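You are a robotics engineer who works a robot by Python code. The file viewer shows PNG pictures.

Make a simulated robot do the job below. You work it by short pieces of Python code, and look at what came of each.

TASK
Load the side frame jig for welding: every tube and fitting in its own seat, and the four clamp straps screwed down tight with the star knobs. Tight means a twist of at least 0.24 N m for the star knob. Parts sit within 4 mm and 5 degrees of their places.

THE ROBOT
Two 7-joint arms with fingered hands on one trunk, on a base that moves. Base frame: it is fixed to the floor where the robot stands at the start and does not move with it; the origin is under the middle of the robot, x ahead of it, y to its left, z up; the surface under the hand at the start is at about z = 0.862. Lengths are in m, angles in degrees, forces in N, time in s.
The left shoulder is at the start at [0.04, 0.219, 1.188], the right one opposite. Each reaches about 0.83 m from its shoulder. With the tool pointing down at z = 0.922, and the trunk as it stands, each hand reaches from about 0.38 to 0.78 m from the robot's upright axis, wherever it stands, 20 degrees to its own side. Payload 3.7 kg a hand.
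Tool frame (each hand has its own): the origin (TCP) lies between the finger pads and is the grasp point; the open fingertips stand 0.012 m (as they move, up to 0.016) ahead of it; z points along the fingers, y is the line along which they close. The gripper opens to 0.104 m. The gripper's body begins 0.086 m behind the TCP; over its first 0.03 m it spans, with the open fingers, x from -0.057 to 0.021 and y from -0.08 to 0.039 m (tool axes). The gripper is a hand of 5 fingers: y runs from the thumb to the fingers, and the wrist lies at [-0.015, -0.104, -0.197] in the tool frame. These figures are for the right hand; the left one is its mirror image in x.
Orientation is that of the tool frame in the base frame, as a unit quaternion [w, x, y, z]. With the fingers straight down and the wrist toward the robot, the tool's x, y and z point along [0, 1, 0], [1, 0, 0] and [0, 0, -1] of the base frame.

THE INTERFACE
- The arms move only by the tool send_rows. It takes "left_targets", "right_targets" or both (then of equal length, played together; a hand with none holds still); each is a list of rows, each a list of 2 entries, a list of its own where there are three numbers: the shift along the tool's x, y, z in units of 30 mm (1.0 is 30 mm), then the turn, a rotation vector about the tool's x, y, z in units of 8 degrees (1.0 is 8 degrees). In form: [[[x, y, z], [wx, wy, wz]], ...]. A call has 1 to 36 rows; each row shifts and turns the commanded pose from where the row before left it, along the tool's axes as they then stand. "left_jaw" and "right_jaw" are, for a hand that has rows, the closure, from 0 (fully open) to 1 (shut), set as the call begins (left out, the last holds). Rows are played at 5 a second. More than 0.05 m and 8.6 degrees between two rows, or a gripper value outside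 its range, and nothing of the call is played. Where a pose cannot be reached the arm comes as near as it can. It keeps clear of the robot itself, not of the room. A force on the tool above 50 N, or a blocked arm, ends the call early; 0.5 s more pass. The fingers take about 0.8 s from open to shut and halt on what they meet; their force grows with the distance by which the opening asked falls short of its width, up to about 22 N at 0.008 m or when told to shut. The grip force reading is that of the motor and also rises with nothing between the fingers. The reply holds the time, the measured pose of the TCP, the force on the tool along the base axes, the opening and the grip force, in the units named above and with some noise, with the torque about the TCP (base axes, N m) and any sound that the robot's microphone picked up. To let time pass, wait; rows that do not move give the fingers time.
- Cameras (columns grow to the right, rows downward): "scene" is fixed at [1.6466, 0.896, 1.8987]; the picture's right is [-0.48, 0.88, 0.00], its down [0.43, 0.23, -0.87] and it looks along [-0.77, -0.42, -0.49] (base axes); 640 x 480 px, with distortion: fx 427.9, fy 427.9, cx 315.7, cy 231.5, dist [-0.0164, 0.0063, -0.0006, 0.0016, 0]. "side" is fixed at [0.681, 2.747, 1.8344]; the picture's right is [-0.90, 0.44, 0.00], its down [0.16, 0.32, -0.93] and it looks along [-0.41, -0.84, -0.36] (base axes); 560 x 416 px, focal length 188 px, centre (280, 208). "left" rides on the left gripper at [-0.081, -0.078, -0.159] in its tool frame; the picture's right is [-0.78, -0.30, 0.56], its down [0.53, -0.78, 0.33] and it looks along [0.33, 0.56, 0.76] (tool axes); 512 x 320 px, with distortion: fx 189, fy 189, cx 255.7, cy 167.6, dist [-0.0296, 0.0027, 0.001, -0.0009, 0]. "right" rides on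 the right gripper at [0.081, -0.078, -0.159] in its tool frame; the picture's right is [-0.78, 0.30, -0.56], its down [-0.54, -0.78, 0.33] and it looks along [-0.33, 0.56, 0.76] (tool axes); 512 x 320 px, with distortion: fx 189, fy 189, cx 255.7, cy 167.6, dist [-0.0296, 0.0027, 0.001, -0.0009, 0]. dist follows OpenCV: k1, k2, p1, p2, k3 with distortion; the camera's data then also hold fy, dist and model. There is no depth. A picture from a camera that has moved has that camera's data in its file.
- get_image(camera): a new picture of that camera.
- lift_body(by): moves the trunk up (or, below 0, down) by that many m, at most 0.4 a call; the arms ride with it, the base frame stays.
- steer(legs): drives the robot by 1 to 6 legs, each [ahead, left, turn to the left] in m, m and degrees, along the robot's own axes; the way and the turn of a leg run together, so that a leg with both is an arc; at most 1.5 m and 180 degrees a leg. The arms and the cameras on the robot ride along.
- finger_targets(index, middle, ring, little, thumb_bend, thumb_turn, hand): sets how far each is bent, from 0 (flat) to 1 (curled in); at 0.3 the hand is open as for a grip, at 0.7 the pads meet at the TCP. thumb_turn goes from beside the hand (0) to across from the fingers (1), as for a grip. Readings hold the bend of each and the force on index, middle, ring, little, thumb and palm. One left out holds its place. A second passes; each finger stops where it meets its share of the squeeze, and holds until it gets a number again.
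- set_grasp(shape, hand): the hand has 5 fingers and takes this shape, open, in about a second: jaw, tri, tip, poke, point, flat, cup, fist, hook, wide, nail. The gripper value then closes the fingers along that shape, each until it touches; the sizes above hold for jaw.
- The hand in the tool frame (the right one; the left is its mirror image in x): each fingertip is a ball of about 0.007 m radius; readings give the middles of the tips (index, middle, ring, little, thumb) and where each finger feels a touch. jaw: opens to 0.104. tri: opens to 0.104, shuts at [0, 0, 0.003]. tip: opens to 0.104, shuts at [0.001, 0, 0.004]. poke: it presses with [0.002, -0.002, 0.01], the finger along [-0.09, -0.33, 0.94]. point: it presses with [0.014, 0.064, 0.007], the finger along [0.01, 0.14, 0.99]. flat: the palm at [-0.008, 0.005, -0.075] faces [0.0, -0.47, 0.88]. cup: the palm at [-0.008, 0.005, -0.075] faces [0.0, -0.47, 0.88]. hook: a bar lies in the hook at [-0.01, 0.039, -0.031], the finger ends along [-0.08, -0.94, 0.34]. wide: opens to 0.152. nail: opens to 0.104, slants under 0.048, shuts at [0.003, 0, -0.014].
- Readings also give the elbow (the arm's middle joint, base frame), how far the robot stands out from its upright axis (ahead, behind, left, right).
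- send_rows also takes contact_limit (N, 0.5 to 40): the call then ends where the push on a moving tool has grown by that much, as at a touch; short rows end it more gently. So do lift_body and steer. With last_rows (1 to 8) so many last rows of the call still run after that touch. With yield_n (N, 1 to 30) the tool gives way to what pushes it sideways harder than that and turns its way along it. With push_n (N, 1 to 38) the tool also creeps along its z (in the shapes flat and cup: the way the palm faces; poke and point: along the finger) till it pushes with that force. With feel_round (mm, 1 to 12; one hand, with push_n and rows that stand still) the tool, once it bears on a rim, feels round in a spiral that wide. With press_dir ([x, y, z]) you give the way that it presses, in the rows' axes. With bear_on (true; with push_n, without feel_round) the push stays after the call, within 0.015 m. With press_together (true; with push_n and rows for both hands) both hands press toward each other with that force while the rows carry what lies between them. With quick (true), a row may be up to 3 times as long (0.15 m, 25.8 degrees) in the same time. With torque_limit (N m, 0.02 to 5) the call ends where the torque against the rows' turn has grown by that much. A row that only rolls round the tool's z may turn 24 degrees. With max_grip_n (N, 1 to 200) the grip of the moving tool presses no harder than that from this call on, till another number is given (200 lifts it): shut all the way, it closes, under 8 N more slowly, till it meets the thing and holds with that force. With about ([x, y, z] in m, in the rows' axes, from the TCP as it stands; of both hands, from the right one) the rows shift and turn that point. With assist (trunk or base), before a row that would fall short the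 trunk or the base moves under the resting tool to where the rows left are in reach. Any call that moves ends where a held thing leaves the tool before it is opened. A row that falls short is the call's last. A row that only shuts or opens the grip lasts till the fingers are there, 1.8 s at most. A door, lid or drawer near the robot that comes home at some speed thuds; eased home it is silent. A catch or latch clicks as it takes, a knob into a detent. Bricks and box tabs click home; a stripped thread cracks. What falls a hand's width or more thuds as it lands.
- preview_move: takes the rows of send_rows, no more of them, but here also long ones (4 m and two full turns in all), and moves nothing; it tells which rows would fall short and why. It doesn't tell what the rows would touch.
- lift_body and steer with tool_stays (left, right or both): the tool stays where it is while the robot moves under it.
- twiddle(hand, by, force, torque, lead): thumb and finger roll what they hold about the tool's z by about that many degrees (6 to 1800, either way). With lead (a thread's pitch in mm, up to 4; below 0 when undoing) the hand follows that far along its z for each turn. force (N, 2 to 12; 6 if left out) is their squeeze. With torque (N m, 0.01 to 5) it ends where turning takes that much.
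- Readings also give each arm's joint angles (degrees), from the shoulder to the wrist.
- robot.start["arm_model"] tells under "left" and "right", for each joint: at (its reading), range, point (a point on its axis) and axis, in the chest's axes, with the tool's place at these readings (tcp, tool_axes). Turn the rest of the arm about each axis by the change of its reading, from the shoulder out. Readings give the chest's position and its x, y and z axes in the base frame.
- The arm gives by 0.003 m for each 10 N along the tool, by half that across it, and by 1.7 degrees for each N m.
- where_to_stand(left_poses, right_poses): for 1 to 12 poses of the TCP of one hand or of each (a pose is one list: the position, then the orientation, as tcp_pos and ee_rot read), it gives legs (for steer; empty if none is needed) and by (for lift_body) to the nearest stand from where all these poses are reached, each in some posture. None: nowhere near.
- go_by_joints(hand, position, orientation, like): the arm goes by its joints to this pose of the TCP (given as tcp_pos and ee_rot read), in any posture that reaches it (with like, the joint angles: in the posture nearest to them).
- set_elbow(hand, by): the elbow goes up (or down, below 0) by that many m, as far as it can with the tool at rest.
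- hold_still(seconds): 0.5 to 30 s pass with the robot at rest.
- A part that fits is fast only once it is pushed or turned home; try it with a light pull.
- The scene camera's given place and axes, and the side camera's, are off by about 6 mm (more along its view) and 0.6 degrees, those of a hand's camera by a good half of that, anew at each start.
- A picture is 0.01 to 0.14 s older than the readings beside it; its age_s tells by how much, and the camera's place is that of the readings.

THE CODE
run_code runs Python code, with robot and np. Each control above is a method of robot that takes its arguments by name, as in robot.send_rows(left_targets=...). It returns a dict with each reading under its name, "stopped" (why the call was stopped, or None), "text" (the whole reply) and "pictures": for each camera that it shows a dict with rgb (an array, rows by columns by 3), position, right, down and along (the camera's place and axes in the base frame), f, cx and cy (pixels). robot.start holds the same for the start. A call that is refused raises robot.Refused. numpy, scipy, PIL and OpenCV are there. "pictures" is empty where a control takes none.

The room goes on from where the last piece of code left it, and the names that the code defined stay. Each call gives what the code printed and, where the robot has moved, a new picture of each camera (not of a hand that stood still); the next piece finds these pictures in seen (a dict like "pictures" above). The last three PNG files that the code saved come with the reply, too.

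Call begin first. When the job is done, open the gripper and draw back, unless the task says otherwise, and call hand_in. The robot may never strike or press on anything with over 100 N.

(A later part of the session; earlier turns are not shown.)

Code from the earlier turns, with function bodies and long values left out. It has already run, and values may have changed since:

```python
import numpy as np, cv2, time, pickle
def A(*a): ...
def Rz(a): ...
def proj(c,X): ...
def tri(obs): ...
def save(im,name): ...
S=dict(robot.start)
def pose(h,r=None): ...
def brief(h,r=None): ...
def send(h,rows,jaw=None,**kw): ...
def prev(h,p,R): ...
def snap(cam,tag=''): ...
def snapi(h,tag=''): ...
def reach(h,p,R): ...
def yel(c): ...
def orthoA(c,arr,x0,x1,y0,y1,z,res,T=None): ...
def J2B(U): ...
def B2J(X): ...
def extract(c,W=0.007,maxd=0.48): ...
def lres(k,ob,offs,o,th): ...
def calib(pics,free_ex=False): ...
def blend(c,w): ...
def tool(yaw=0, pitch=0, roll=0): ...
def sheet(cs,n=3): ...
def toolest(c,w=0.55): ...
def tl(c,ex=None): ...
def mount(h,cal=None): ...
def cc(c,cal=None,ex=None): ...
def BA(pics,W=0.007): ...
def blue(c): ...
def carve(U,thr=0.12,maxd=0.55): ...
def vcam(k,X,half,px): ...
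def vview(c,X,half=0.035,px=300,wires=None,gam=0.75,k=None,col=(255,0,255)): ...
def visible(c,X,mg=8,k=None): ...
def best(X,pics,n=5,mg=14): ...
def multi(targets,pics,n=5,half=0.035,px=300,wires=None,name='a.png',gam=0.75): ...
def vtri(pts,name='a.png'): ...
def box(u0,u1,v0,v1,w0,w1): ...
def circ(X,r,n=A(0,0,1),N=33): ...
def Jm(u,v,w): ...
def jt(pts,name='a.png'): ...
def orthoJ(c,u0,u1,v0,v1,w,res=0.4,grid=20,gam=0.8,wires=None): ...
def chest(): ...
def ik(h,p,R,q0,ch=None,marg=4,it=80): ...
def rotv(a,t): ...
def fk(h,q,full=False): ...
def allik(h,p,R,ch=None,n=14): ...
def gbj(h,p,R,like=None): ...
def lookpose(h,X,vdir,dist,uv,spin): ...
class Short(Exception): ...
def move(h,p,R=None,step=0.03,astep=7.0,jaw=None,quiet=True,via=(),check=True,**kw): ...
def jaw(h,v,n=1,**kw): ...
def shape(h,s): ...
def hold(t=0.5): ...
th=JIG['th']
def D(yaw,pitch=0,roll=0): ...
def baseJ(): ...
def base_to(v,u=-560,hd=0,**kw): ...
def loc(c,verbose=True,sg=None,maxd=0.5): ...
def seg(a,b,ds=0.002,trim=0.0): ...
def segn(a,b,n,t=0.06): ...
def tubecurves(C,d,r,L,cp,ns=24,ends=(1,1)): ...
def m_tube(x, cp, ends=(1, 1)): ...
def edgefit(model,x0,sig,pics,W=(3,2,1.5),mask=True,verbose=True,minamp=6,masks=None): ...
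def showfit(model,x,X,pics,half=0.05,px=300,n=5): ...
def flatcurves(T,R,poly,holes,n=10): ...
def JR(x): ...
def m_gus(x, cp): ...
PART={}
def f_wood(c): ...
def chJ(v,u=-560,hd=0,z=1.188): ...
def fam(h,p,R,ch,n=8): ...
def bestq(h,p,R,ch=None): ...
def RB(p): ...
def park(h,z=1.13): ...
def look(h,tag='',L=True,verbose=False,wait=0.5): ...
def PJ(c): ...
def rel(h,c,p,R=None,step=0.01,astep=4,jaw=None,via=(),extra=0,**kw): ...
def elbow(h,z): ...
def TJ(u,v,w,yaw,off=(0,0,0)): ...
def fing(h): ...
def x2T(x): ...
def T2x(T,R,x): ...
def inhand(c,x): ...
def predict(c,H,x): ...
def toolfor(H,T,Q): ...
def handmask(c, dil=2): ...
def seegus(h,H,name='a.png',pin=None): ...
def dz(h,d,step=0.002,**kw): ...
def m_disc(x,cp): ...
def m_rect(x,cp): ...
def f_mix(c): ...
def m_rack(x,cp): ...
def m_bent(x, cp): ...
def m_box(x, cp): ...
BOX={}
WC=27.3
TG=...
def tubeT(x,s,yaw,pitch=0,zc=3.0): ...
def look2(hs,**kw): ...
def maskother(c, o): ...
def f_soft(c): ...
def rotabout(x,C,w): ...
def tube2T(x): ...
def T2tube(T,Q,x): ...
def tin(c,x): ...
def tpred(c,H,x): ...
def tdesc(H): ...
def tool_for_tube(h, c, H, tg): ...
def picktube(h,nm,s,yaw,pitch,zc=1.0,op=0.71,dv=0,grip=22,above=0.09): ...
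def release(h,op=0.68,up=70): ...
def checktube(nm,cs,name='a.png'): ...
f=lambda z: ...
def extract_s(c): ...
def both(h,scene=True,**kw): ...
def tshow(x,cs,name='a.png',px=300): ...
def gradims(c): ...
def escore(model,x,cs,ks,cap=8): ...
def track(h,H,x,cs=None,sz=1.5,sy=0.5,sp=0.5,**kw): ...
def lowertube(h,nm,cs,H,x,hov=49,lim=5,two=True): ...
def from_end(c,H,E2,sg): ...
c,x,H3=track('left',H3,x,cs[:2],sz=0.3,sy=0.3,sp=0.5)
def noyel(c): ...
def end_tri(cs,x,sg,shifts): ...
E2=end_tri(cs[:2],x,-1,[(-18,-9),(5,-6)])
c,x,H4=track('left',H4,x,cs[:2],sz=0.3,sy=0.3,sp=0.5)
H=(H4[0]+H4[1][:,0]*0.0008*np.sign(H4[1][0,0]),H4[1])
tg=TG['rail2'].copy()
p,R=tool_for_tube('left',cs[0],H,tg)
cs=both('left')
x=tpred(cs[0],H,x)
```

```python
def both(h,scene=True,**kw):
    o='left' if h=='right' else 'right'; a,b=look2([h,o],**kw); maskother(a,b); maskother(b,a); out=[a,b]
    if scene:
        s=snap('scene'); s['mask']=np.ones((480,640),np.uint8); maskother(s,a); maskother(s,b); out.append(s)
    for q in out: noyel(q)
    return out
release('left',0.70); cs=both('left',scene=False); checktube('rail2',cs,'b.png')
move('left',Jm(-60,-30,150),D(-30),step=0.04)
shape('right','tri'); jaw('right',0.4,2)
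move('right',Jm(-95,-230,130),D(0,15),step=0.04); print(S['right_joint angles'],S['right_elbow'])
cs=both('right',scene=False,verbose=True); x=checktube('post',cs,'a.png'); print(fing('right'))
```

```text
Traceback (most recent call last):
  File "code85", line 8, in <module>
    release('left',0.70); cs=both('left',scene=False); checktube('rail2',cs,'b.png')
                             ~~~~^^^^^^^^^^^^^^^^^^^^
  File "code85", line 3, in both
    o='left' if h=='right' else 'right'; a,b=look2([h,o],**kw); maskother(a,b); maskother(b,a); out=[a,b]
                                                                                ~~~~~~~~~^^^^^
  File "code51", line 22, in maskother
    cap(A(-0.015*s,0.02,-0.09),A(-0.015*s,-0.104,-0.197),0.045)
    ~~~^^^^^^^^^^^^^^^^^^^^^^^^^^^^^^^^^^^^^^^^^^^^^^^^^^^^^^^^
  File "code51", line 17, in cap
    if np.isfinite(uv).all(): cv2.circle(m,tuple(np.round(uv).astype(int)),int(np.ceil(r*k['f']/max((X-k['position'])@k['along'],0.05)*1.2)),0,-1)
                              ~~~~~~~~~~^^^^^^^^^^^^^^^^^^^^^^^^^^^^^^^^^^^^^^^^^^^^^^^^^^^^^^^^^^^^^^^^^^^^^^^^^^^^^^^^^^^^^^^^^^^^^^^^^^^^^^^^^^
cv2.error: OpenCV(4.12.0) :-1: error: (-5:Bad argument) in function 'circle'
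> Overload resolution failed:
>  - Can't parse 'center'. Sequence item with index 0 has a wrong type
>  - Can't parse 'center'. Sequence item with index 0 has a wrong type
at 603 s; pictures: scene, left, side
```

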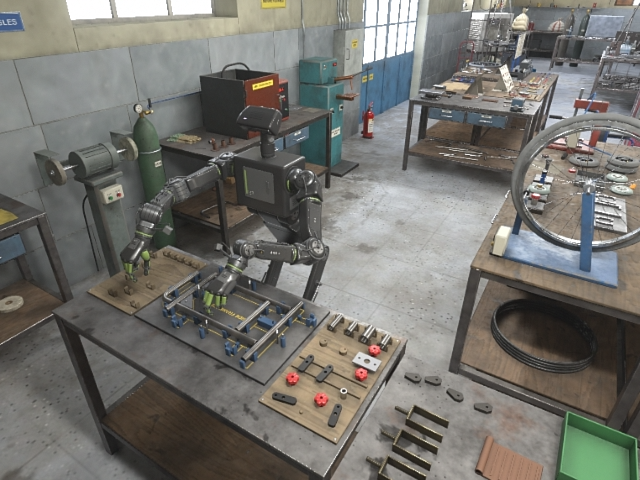

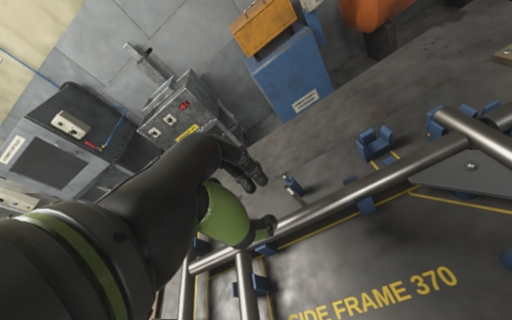

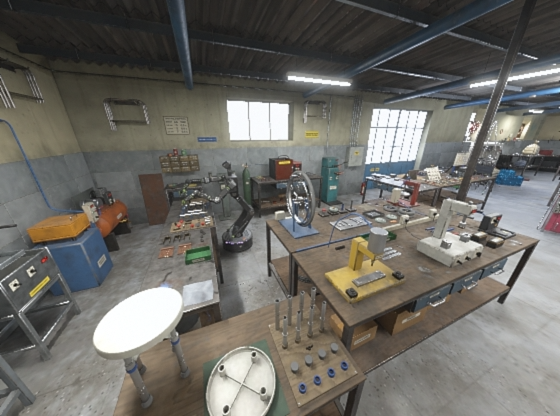

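```python
def maskother(c,o):
    k=cc(c); P,R=tl(o); s=1 if o['cam']=='right' else -1; m=c['mask']
    def cap(a,b,r):
        for t in np.linspace(0,1,8):
            X=P+R@(a+(b-a)*t); uv=proj(k,X); z=(X-k['position'])@k['along']
            if np.isfinite(uv).all() and abs(uv).max()<1500 and z>0.35*np.linalg.norm(X-k['position']): cv2.circle(m,(int(uv[0]),int(uv[1])),int(np.ceil(r*k['f']/max(z,0.05)*1.2)),0,-1)
    for i,t in enumerate(o['tips']):
        if i==4: j=t+A(0,-0.012,-0.021); cap(t,j,0.009); cap(j,A(0,-0.035,-0.075),0.013)
        else:
            j=A(t[0],max(t[1],0)*0.6+0.028,-0.034); cap(t,j,0.009); cap(j,A(t[0],0.03,-0.08),0.011)
    cap(A(-0.015*s,0.02,-0.09),A(-0.015*s,-0.104,-0.197),0.045)
cs=both('left',scene=False); checktube('rail2',cs,'b.png')
move('left',Jm(-60,-30,150),D(-30),step=0.04)
shape('right','tri'); jaw('right',0.4,2)
move('right',Jm(-95,-230,130),D(0,15),step=0.04); print(S['right_joint angles'],S['right_elbow'])
cs=both('right',scene=False,verbose=True); x=checktube('post',cs,'a.png'); print(fing('right'))
```

```text
fit [ 97.4    9.63  27.9   89.84  -0.37  22.   370.  ] n 85 med 0.34
rail2 off [-0.2  1.8  0.6 -0.2 -0.4]
[76.9, 21.8, -82.7, 120.0, 27.9, -100.4, 87.8] [0.44, -0.475, 1.123]
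243 loc n 55 med 0.04 [-0.73 -0.32 -0.31 -0.03  0.06 -0.02]
244 loc n 55 med 0.03 [-0.01  0.53 -0.13  0.01 -0.02 -0.04]
fit [   7.34 -189.9    27.35    0.23    0.01   22.    260.  ] n 154 med 0.36
post off [-0.3 -0.2  0.1  0.2  0. ]
open 63.5 grip 0.0 ff [0.0, 0.0, 0.0, 0.1, 0.1, 0.1] tips [[9.2, 38.5, 4.1], [-8.4, 37.9, 4.7], [0.3, -38.6, 2.7]]
at 611 s; pictures: scene, right, left, side, b.png, a.png
```

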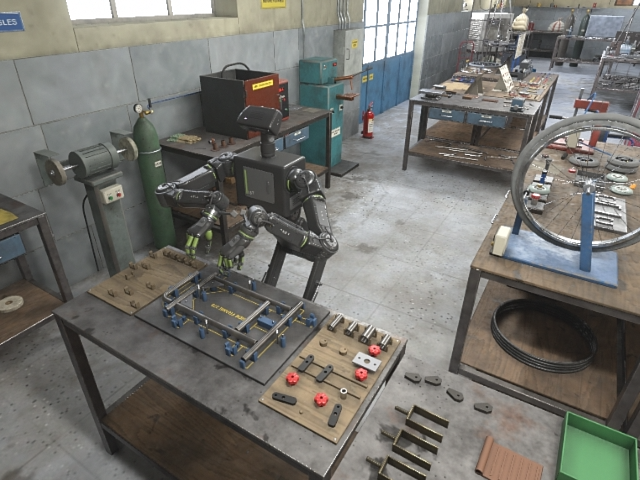

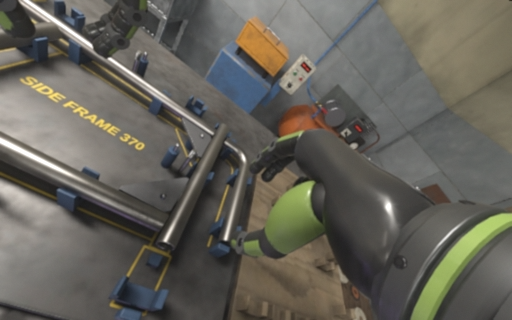

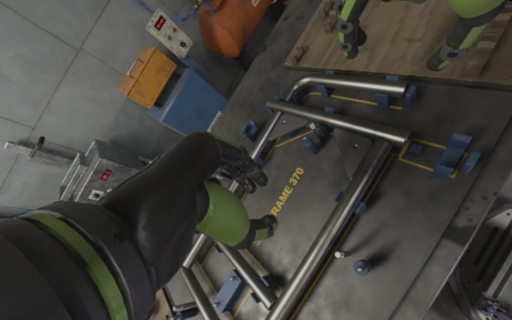

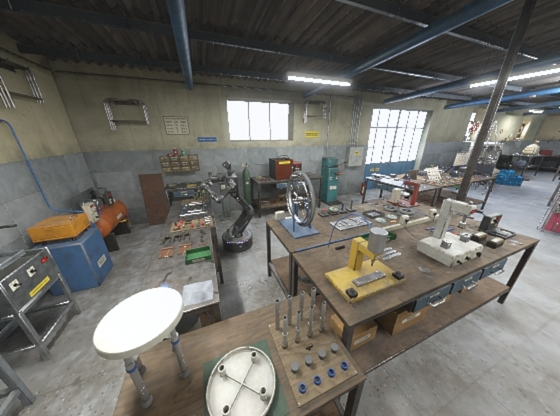

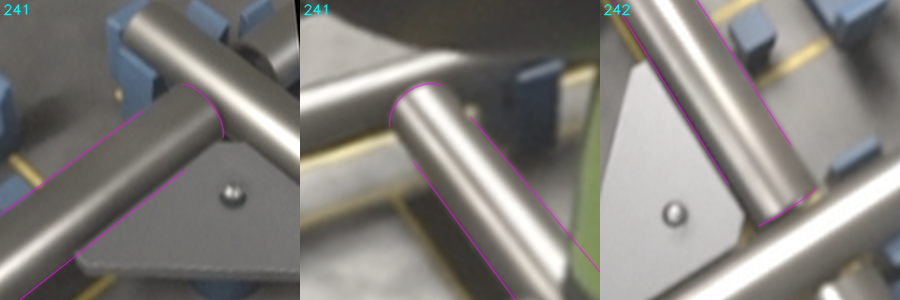

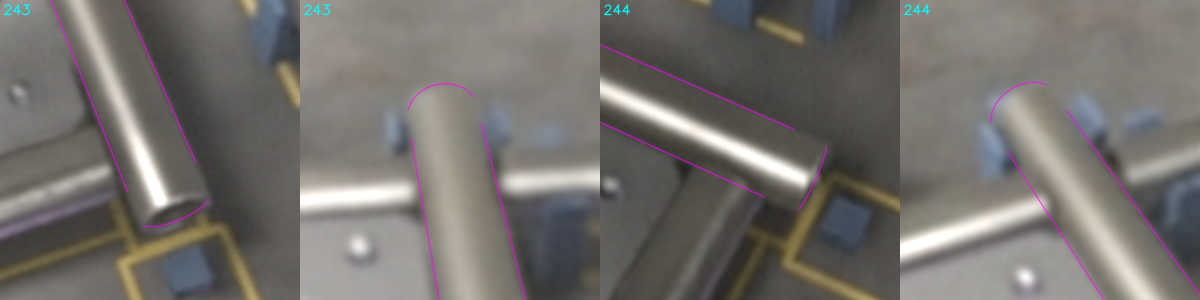

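```python
park('left')
move('right',Jm(-45,-270,100),D(0),step=0.04)
c=look2(['right'],verbose=True)[0]
wl=[np.array([Jm(u,-215,27.3),Jm(u,-165,27.3)]) for u in(-122.4,)]+[np.array([Jm(-186,-205,28),Jm(-186,-175,28)])]
save(np.hstack([orthoJ(c,-200,-70,-230,-140,27.3,0.2,10,0.7,wl),orthoJ(c,-200,-70,-230,-140,27.3,0.2,0,0.7)]),'a.png')
```

```text
245 loc n 92 med 0.05 [-0.11  0.08  0.35 -0.04 -0.01 -0.07]
at 614 s; pictures: scene, right, left, side, a.png
```

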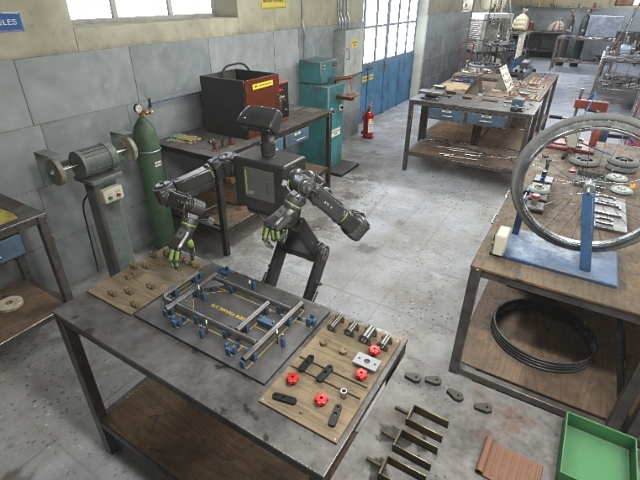

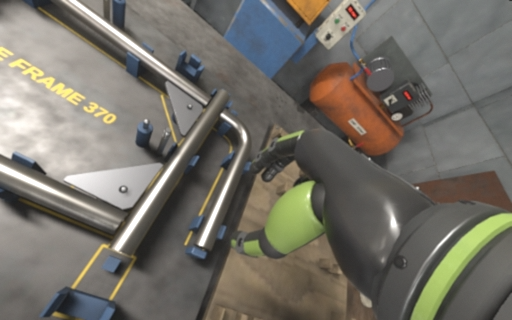

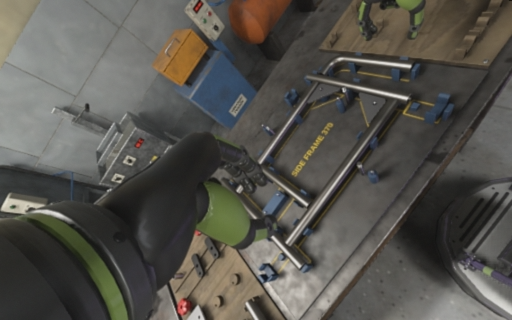

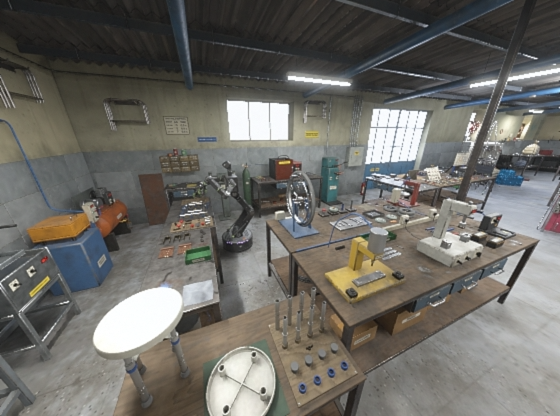

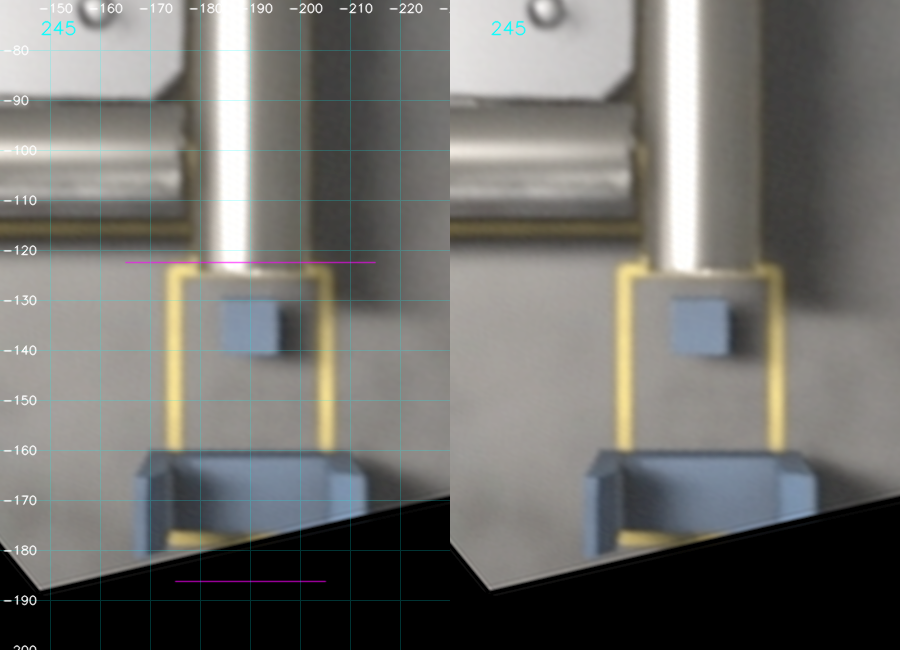

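```python
elbow('right',1.2)
R=D(0,20); tt=np.array(S['right_fingertips'][4])
def at_thumb(u,v,w): return Jm(u,v,w)-R@tt
move('right',at_thumb(-137,-189.7,65),R,step=0.02); print(S['right_joint angles'])
c=look('right',verbose=True); rel('right',c,at_thumb(-136,-189.7,37),R,step=0.005,contact_limit=3)
c=look('right',verbose=True); P,Rr=tl(c); print(B2J(P+Rr@c['tips'][4])*1000)
rel('right',c,at_thumb(-129.0,-189.7,37),R,step=0.001,contact_limit=5)
c=look('right',verbose=True); P,Rr=tl(c); print(B2J(P+Rr@c['tips'][4])*1000,S['right_mean force'],fing('right'))
move('right',Jm(-45,-270,100),D(0),step=0.03,via=[(at_thumb(-134,-189.7,38),R),(at_thumb(-134,-189.7,85),R)])
c=look2(['right'],verbose=True)[0]
save(np.hstack([orthoJ(c,-170,-90,-230,-140,27.3,0.2,10,0.7,wl),orthoJ(c,-170,-90,-230,-140,27.3,0.2,0,0.7)]),'a.png')
```

```text
elbow [0.4278, -0.5024, 1.198] [92.1, 27.1, -97.8, 104.7, 52.8, -76.7, 84.5]
[87.6, 11.9, -106.2, 116.2, 26.2, -95.3, 110.3]
246 loc n 81 med 0.05 [-0.17  0.3  -0.08 -0.05  0.03  0.05]
247 loc n 76 med 0.05 [ 0.88  0.1   0.08 -0.07  0.03 -0.01]
[-136.3064 -191.4568   37.1873]
248 loc n 75 med 0.05 [ 0.68  0.04 -0.26 -0.04  0.01 -0.04]
[-131.2222 -189.181    37.1932] [-0.74, 0.25, -0.09] open 64.3 grip 0.3 ff [0.0, 0.1, 0.0, 0.0, 0.5, 0.0] tips [[9.2, 38.5, 4.1], [-8.4, 37.9, 4.7], [0.3, -40.3, 2.9]]
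249 loc n 85 med 0.04 [-0.6   0.76 -0.    0.02  0.01 -0.  ]
at 624 s; pictures: scene, side, a.png
```

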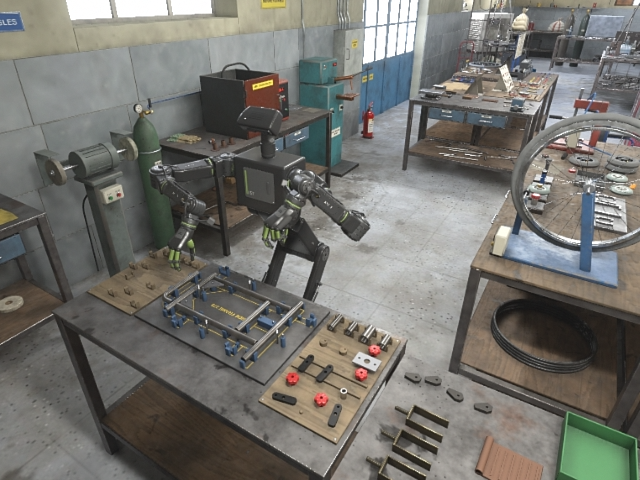

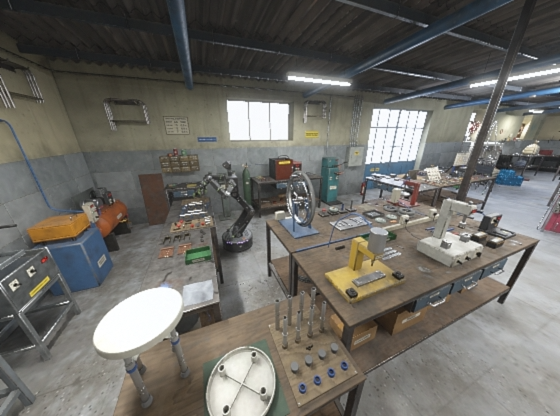

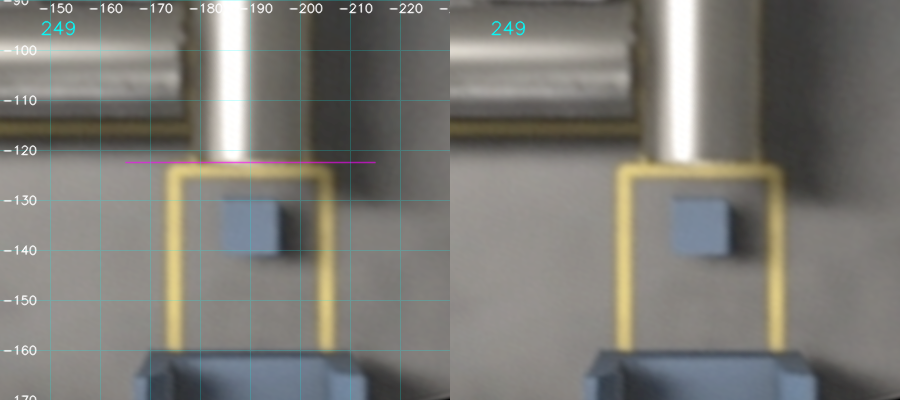

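```python
park('right')
for hd,u,v in [(0,-620,250),(0,-620,350),(-15,-620,350),(-15,-620,450),(-25,-600,400)]:
    print(hd,u,v,[bestq('left',Jm(-142,vv,20),D(-90,0),chJ(v,u,hd)) for vv in(357,481)])
for hd,u,v in [(-25,-565,100),(-35,-565,100),(-35,-565,200),(-45,-565,200)]:
    print('sockL',hd,u,v,bestq('left',Jm(130,130,28),D(-90,0),chJ(v,u,hd)))
for hd,u,v in [(0,-620,-300),(-15,-620,-250),(-25,-600,-200)]:
    print('caster',hd,u,v,bestq('left',Jm(-150,-190,28),D(-90,0),chJ(v,u,hd)))
for hd,u,v in [(0,-620,0),(0,-620,100),(-15,-620,100),(0,-620,250)]:
    print('lever',hd,u,v,bestq('left',Jm(-102,250,28),D(0,0),chJ(v,u,hd)))
```

```text
0 -620 250 [(55, [76, 41, -89, 89, 109, -56, -53], 1.13), (49, [71, 54, -82, 85, 115, -66, -70], 1.13)]
0 -620 350 [(51, [76, 28, -90, 85, 102, -53, -41], 1.12), (55, [74, 44, -86, 89, 109, -58, -56], 1.12)]
-15 -620 350 [(43, [79, 50, -95, 101, 100, -45, -33], 1.15), (41, [77, 68, -94, 103, 112, -49, -54], 1.16)]
-15 -620 450 [(52, [62, 32, -70, 92, 80, -60, -23], 1.06), (42, [79, 54, -95, 102, 102, -45, -36], 1.15)]
-25 -600 400 [(33, [54, 56, -66, 111, 80, -55, -17], 1.08), (28, [80, 79, -101, 116, 103, -41, -40], 1.17)]
sockL -25 -565 100 (36, [70, 36, -59, 38, 101, -75, -73], 1.11)
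sockL -35 -565 100 (49, [68, 58, -72, 55, 115, -66, -69], 1.13)
sockL -35 -565 200 (47, [66, 43, -59, 49, 100, -68, -60], 1.1)
sockL -45 -565 200 (54, [62, 63, -65, 62, 110, -61, -57], 1.12)
caster 0 -620 -300 (52, [77, 43, -90, 92, 109, -56, -52], 1.13)
caster -15 -620 -250 (39, [56, 57, -65, 105, 93, -59, -37], 1.09)
caster -25 -600 -200 (28, [52, 66, -65, 116, 86, -52, -23], 1.11)
lever 0 -620 0 (35, [82, 58, -100, 109, 46, -57, 67], 1.16)
lever 0 -620 100 (35, [83, 43, -101, 109, 43, -66, 79], 1.16)
lever -15 -620 100 (23, [50, 63, -64, 121, 35, -78, 73], 1.09)
lever 0 -620 250 (40, [84, 17, -101, 97, 45, -75, 90], 1.15)
at 627 s; pictures: scene, right, side
```

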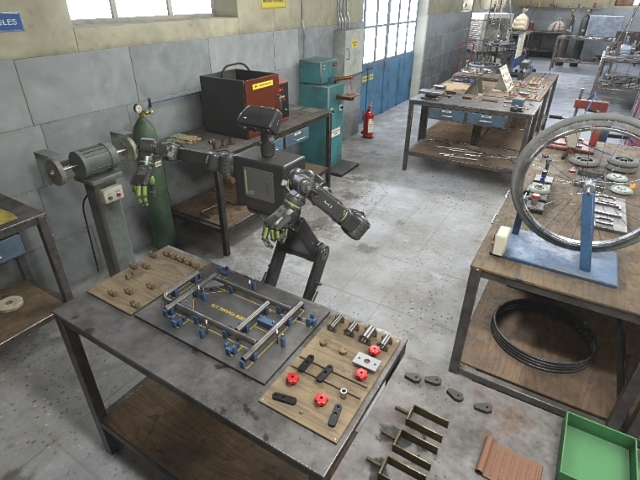

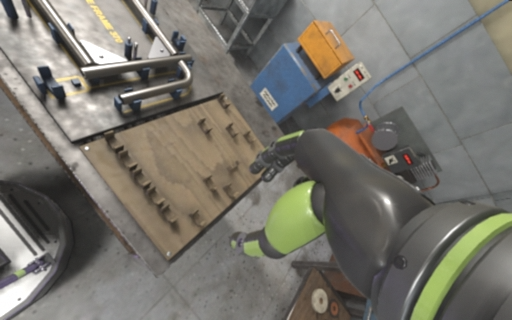

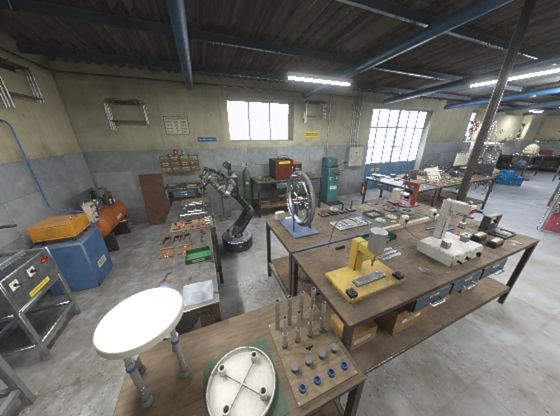

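```python
def picktube(h,nm,s,yaw,pitch,zc=1.0,op=0.71,dv=0,grip=22,above=0.09,pre=True):
    x=PART[nm]; jaw(h,op,2); p,R=tubeT(x,s,yaw,pitch,zc); p=p+Rz(th)@A(0,dv/1000,0)
    move(h,p+A(0,0,0.04),R,step=0.035,via=[(p+A(0,0,above),R)]); print(S[h+'_joint angles'],S[h+'_elbow'])
    c=look2([h])[0]
    r=rel(h,c,p,R,step=0.005,via=[(p+A(0,0,0.028),R)],contact_limit=4); c=look(h); e=PJ(c)[:3]-B2J(p)*1000; print('at',np.round(e,1),S[h+'_mean force'],fing(h))
    if r['stopped'] and e[2]>1.5: raise Short('touched early')
    if pre and np.abs(e).max()>1.3:
        rel(h,c,p,R,step=0.002,contact_limit=4)
    r=jaw(h,1.0,1,max_grip_n=grip); c=look2([h])[0]; print(fing(h),S[h+'_mean force'])
    x=edgefit(m_tube,x,(0.7,0.7,0.3,0.3,0,0,0),[c],feat=f_mix,minamp=3,W=(2,1.5)); H=tin(c,x); print(tdesc(H)); return c,x,H
base_to(220,-620,0)
c,x,H=picktube('left','lever',-4,-90,0,zc=1.0,op=0.68,grip=14)
r=dz('left',30,0.005,contact_limit=8); print(r['stopped'])
tg=TG['lever'].copy(); tg[2]=60
p,R=tool_for_tube('left',(pose('left')[0],D(0,5)),H,tg); P,Rr=pose('left')
move('left',p,R,step=0.02,astep=5,via=[(P+A(0,0,0.05),Rr),(p+A(0,0,0.04),R)]); print(S['left_joint angles'],S['left_elbow'])
move('right',Jm(-30,110,150),D(30),step=0.04); print(S['right_elbow'],S['right_joint angles'])
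cs=both('left',scene=False,verbose=True)
c,x,H2=track('left',H,x,cs,sz=1.5,sy=1); print(fing('left'))
def tshow2(x,cs,name='a.png',half=0.05):
    X=Jm(*x[:3]); save(np.hstack(sum([[vview(c,X,half,350,m_tube(x,cc(c)['position']))[0],vview(c,X,half,350)[0]] for c in cs[:2]],[])),name)
tshow2(x,cs)
```

```text
base [-618.  226.] 0.3 None
[48.2, 32.8, -38.1, 91.7, 83.1, -89.1, -49.4] [0.3664, 0.6749, 1.0207]
at [0.6 2.4 0.5] [-0.1, -0.22, -0.18] open 33.4 grip 0.0 ff [0.1, 0.1, 0.0, 0.0, 0.0, 0.1] tips [[-8.8, 22.7, 4.0], [8.4, 24.2, 3.8], [-0.7, -23.8, 3.1]]
open 17.0 grip 14.5 ff [6.2, 5.9, 0.0, 0.0, 12.5, 0.1] tips [[-8.4, 14.0, 3.6], [9.8, 14.6, 3.9], [-0.3, -17.9, 3.3]] [-0.01, -0.25, -0.16]
fit [-142.91  357.41   16.43   -0.06    0.     22.     70.  ] n 29 med 0.53
centre x 2.3 | axis at tcp y -0.6 z 1.2 | skew y 0.07 z 0.11
None
[47.4, 13.8, -53.0, 104.8, 12.5, -96.5, 54.1] [0.3837, 0.5734, 0.9835]
[0.3782, -0.1005, 1.2004] [92.8, 37.2, -89.6, 88.4, 76.9, -58.3, 25.8]
253 loc n 100 med 0.05 [-0.41  0.62 -0.12  0.    0.01 -0.01]
254 loc n 92 med 0.05 [-0.41 -0.09 -0.2  -0.03  0.04  0.06]
t 651.1 [-102.5  254.3   60.4   88.7    0.7] centre x 2.6 | axis at tcp y -0.8 z 0.8 | skew y 1.15 z -0.29
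open 17.0 grip 13.7 ff [7.0, 5.6, 0.0, 0.0, 13.1, 0.0] tips [[-8.9, 14.5, 3.6], [9.8, 14.6, 3.9], [-0.5, -17.0, 2.1]]
at 651 s; pictures: scene, right, left, side, a.png
```

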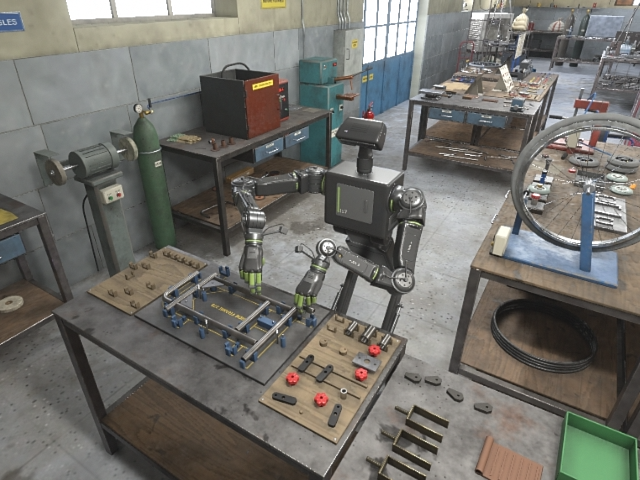

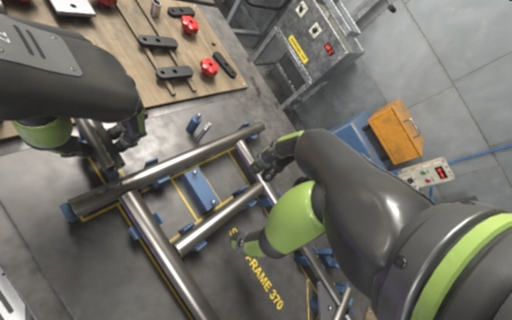

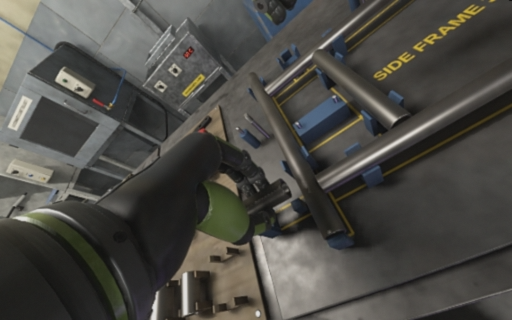

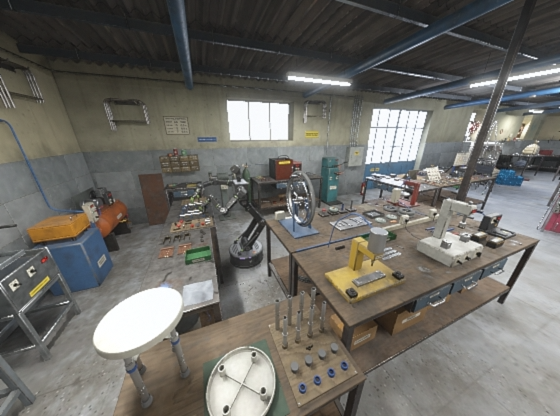

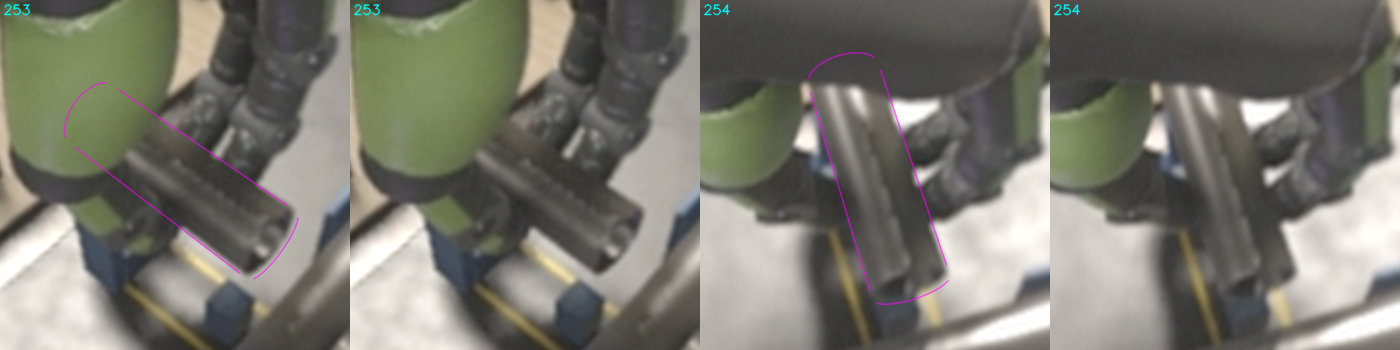

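```python
def setdown(h,nm,c,H,x,lim=4,hov=50):
    tg=TG[nm].copy(); tg[2]=hov; p,R=tool_for_tube(h,c,H,tg); rel(h,c,p,R,step=0.005,astep=1.5,contact_limit=4)
    c=look2([h])[0]; print('hover',np.round(tpred(c,H,x)[:5],1),c['nl'])
    tg[2]=WC-2.5; p,R=tool_for_tube(h,c,H,tg)
    r=rel(h,c,p,R,step=0.003,astep=1,via=[(p+A(0,0,(hov-WC)/1000),R)],contact_limit=lim)
    c=look2([h])[0]; x=tpred(c,H,x); print('down',np.round(x[:5],1),S[h+'_mean force'],fing(h)); return c,x
H=(H2[0]+A(0.0006,0,0),H2[1]); TG['lever'][1]=253.0
elbow('left',1.08); c=look2(['left'])[0]
c,x=setdown('left','lever',c,H,x)
if x[2]<29:
    release('left',0.68,60); cs=both('left',scene=False); x=checktube('lever',cs)
else: cs=both('left',scene=False)
tshow2(x,cs)
```

```text
elbow [0.4278, 0.6146, 1.071] [66.4, 22.4, -76.3, 105.2, 28.6, -89.1, 74.6]
hover [-102.5  251.9   50.6   89.9    0.2] 98
down [-103.4  253.4   26.8   89.9   -0.5] [0.94, 0.13, -0.21] open 16.3 grip 13.6 ff [6.7, 6.6, 0.0, 0.0, 13.7, 0.1] tips [[-9.5, 13.5, 3.7], [8.9, 15.0, 4.1], [0.8, -17.1, 2.1]]
fit [-103.43  254.4    27.09   88.07    0.13   22.     70.  ] n 104 med 0.47
lever off [-0.9  1.4 -0.2 -1.9  0.1]
at 662 s; pictures: scene, left, side, a.png
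```

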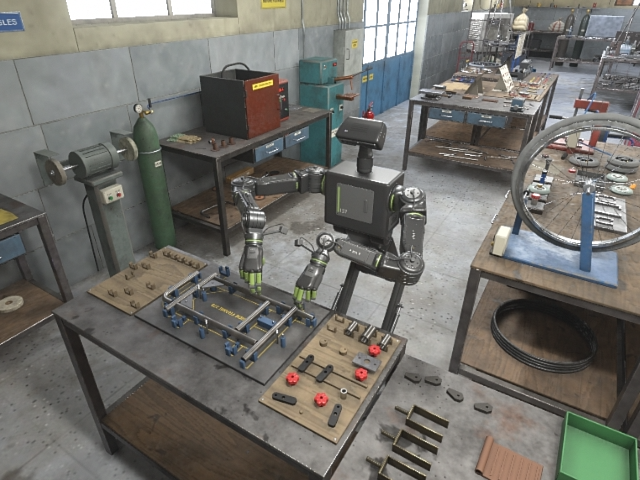

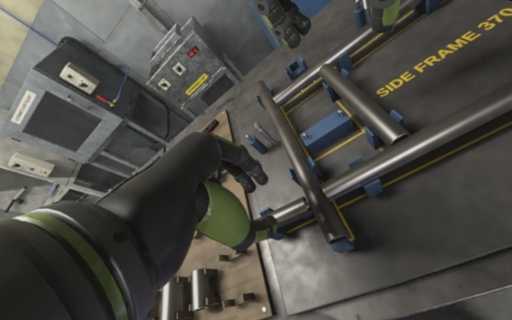

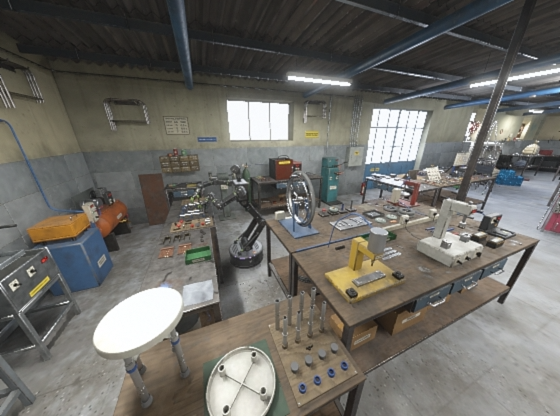

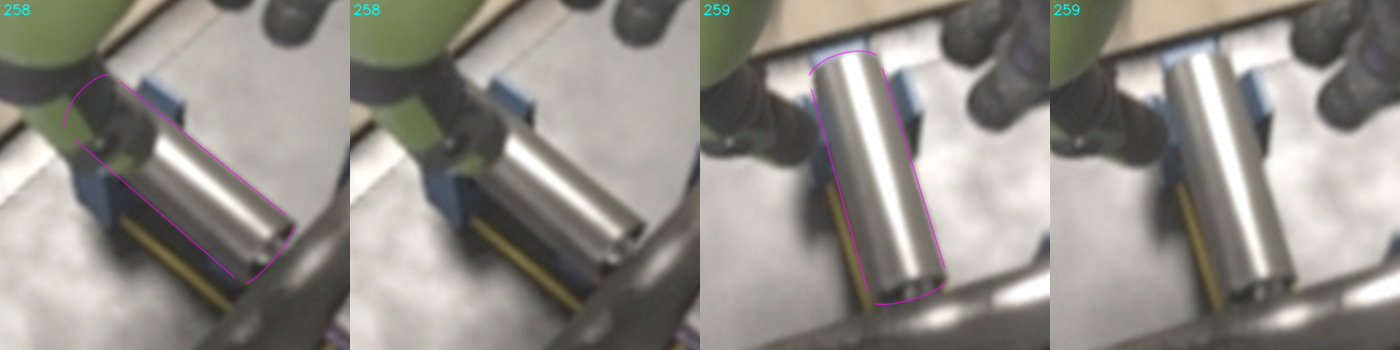

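```python
park('right'); move('left',Jm(-130,350,130),D(-60),step=0.04)
base_to(330,-620,0); shape('left','tip')
c,x,H=picktube('left','caster',0,-90,0,zc=1.5,op=0.58,grip=10)
r=dz('left',30,0.005,contact_limit=8); print(r['stopped'])
c,x,H2=track('left',H,x,sz=1.5,sy=1.5); print(fing('left'),S['left_mean force']); tshow2(x,[c],'b.png')
move('left',Jm(-140,400,130),D(-90),step=0.025,via=[(pose('left')[0]+A(0,0,0.05),None)])
base_to(-270,-620,0)
tg=TG['caster'].copy(); tg[2]=66
p,R=tool_for_tube('left',(pose('left')[0],D(-90,0)),H,tg)
move('left',p,R,step=0.02,astep=5,via=[(p+A(0,0,0.04),R)]); print(S['left_joint angles'],S['left_elbow'])
move('right',Jm(-110,-350,110),D(50),step=0.04); print(S['right_elbow'],S['right_joint angles'])
cs=both('left',scene=False,verbose=True)
c,x,H2=track('left',H,x,cs,sz=1.5,sy=1.5); print(fing('left')); tshow2(x,cs)
```

```text
base [-623.  324.] 0.3 None
[64.7, 44.7, -64.2, 89.5, 101.2, -73.4, -53.3] [0.378, 0.8261, 1.096]
at [ 2.   1.4 -0.7] [-0.28, -0.05, 0.2] open 44.4 grip 0.0 ff [0.0, 0.0, 0.0, 0.0, 0.0, 0.0] tips [[0.6, 29.2, 3.6], [9.5, -4.4, -46.7], [-0.2, -30.5, 3.7]]
open 26.0 grip 10.3 ff [8.9, 0.1, 0.0, 0.0, 8.8, 0.1] tips [[0.0, 20.1, 4.4], [9.3, -3.9, -57.7], [-0.5, -21.5, 2.6]] [-0.07, -0.28, -0.2]
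fit [-142.37  481.52   21.49   -0.04    0.     32.     60.  ] n 31 med 0.48
centre x 2.4 | axis at tcp y -0.5 z 1.0 | skew y 0.03 z 0.01
None
t 682.1 [-140.4  480.7   51.     1.    -1. ] centre x 2.4 | axis at tcp y -0.5 z 1.1 | skew y -1.05 z 1.07
open 26.2 grip 10.3 ff [8.8, 0.0, 0.0, 0.1, 8.9, 0.1] tips [[0.0, 20.1, 4.4], [9.3, -2.4, -59.2], [-0.5, -21.5, 2.6]] [-0.09, -0.09, -1.11]
base [-617. -289.] 0.9 None
[65.7, 39.8, -66.7, 94.8, 96.8, -70.4, -43.6] [0.3596, 0.1901, 1.0899]
[0.3432, -0.625, 1.1663] [84.7, 40.2, -86.2, 103.5, 75.5, -55.4, 16.9]
264 no lines
265 no lines
t 692.1 [-150.9 -189.1   65.8    0.9    0.5] centre x 2.2 | axis at tcp y -0.2 z 1.2 | skew y -0.90 z -0.56
open 27.4 grip 10.2 ff [9.0, 0.1, 0.0, 0.1, 9.1, 0.0] tips [[-0.7, 20.1, 4.0], [9.3, -2.4, -59.2], [0.8, -22.1, 3.5]]
at 692 s; pictures: scene, right, left, side, b.png, a.png
```

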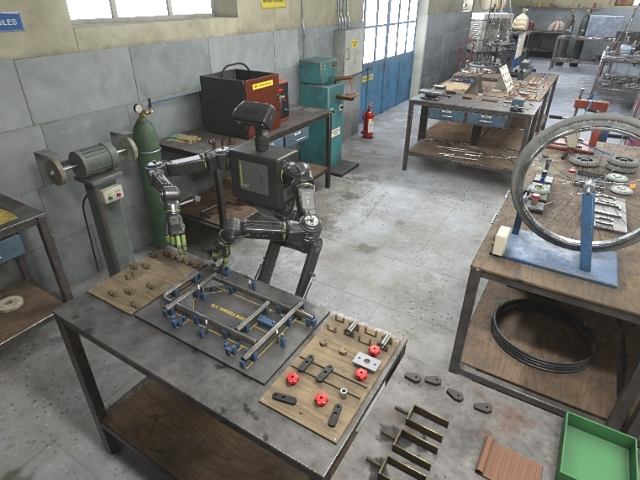

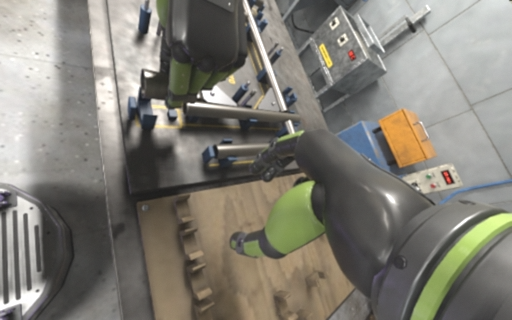

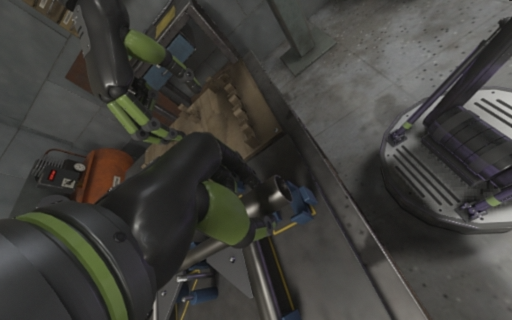

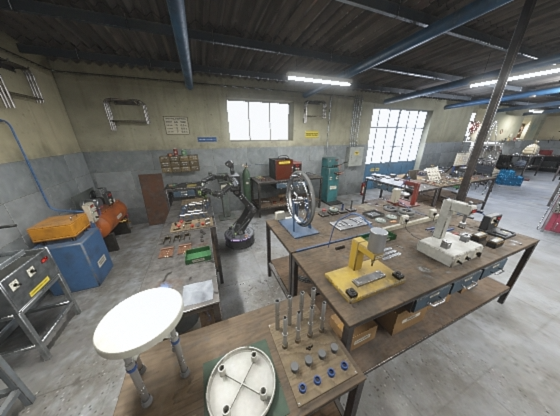

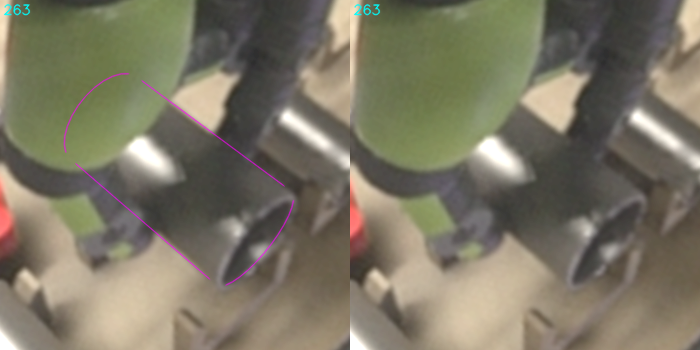

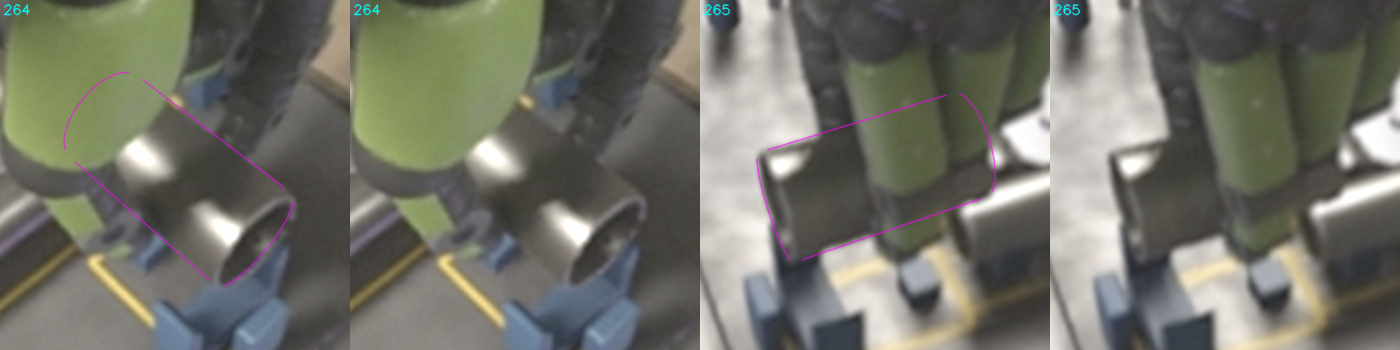

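```python
TG['caster'][0]=-154.1
c,x=setdown('left','caster',cs[0],H2,x,hov=57)
if x[2]<29:
    release('left',0.58,60); cs=both('left',scene=False); x=checktube('caster',cs)
else: cs=both('left',scene=False)
tshow2(x,cs)
```

```text
hover [-155.2 -192.    56.3    0.2    0.1] 0
STOP stopped in row 11 (left hand): the force on the tool changed by as much as was asked; the commanded pose now lies on the row's line, as far along as the tool got
down [-154.9 -188.3   35.8    0.2   -0. ] [0.66, -0.64, 0.18] open 29.4 grip 10.3 ff [10.1, 0.1, 0.0, 0.0, 10.2, 0.0] tips [[-0.7, 20.1, 4.0], [9.3, -2.4, -59.2], [0.4, -21.9, 1.8]]
at 698 s; pictures: scene, left, side, a.png
```

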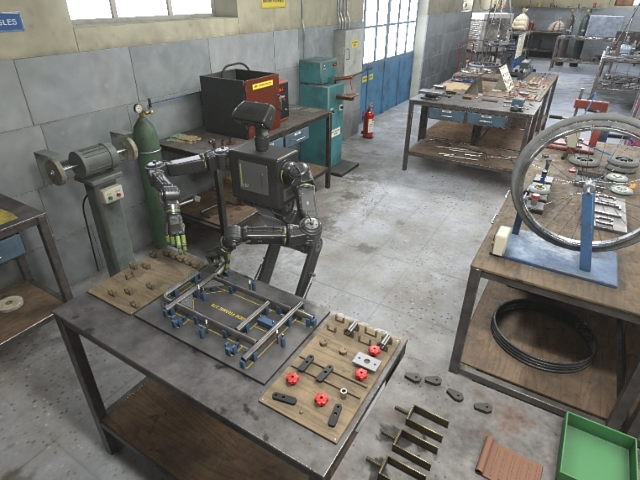

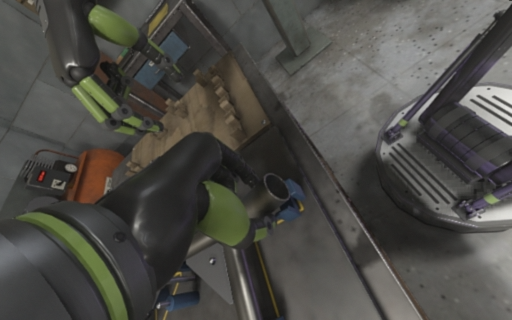

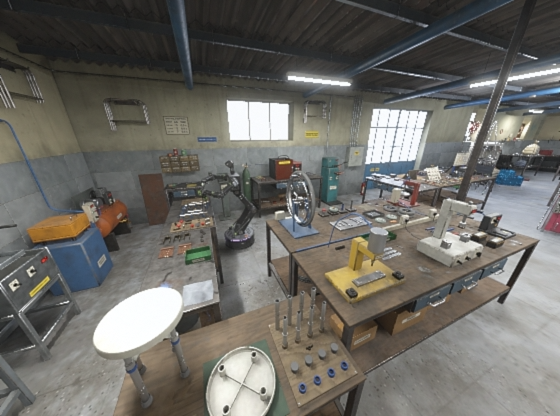

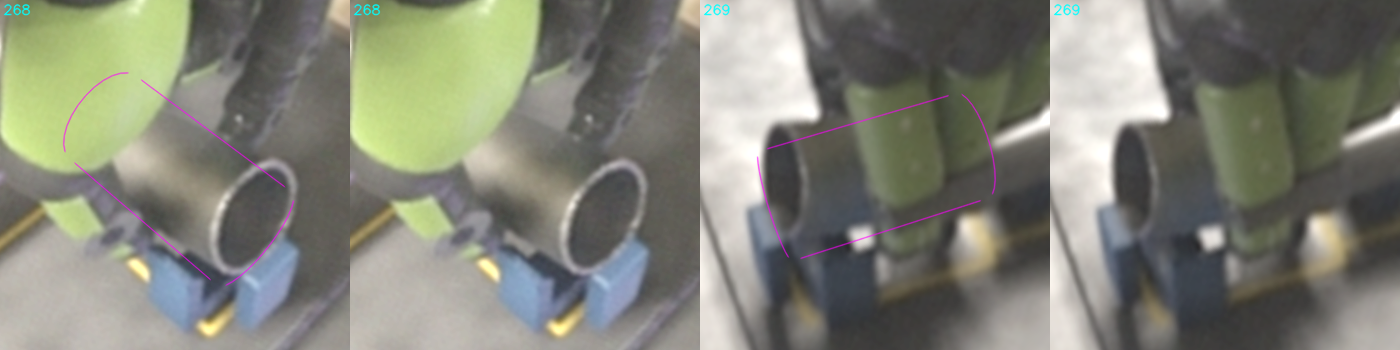

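```python
r=dz('left',26,0.004,contact_limit=5); print(r['stopped'])
cs=both('left',scene=False); print(fing('left'))
def m_ring(x,cp):
    T,Q=tube2T(x); out=m_tube(x,cp,(0,0))
    for sg in(-1,1):
        E=T+sg*Q[:,0]*x[6]/2000
        if (cp-E)@Q[:,0]*sg>0: out.append(circ(E,x[5]/2000-0.0002,Q[:,0],33))
    return out
c,x,H3=track('left',H2,x,cs,sz=10,sy=2,sp=0.7); c,x,H3=track('left',H3,x,cs,sz=3,sy=2,sp=0.7)
bw=box(*BOX['caster'][:4],0,28)+box(-141,-131,-194.8,-184.8,0,11.3)
save(np.hstack([vview(q,Jm(-165,-190,42),0.055,600,m_tube(x,cc(q)['position'])+m_ring(x,cc(q)['position'])[2:]+bw)[0] for q in cs]),'a.png')
```

```text
None
open 29.4 grip 9.9 ff [9.7, 0.0, 0.0, 0.0, 9.7, 0.0] tips [[-0.7, 20.1, 4.0], [9.3, -2.4, -59.2], [0.4, -21.9, 1.8]]
t 700.3 [-154.9 -188.5   61.8    1.4  -12.5] centre x 2.4 | axis at tcp y -0.3 z 1.0 | skew y -2.07 z 11.93
t 700.3 [-154.7 -188.2   61.7    1.3  -14. ] centre x 2.7 | axis at tcp y -0.6 z 1.0 | skew y -1.90 z 13.35
at 700 s; pictures: scene, left, side, a.png
```

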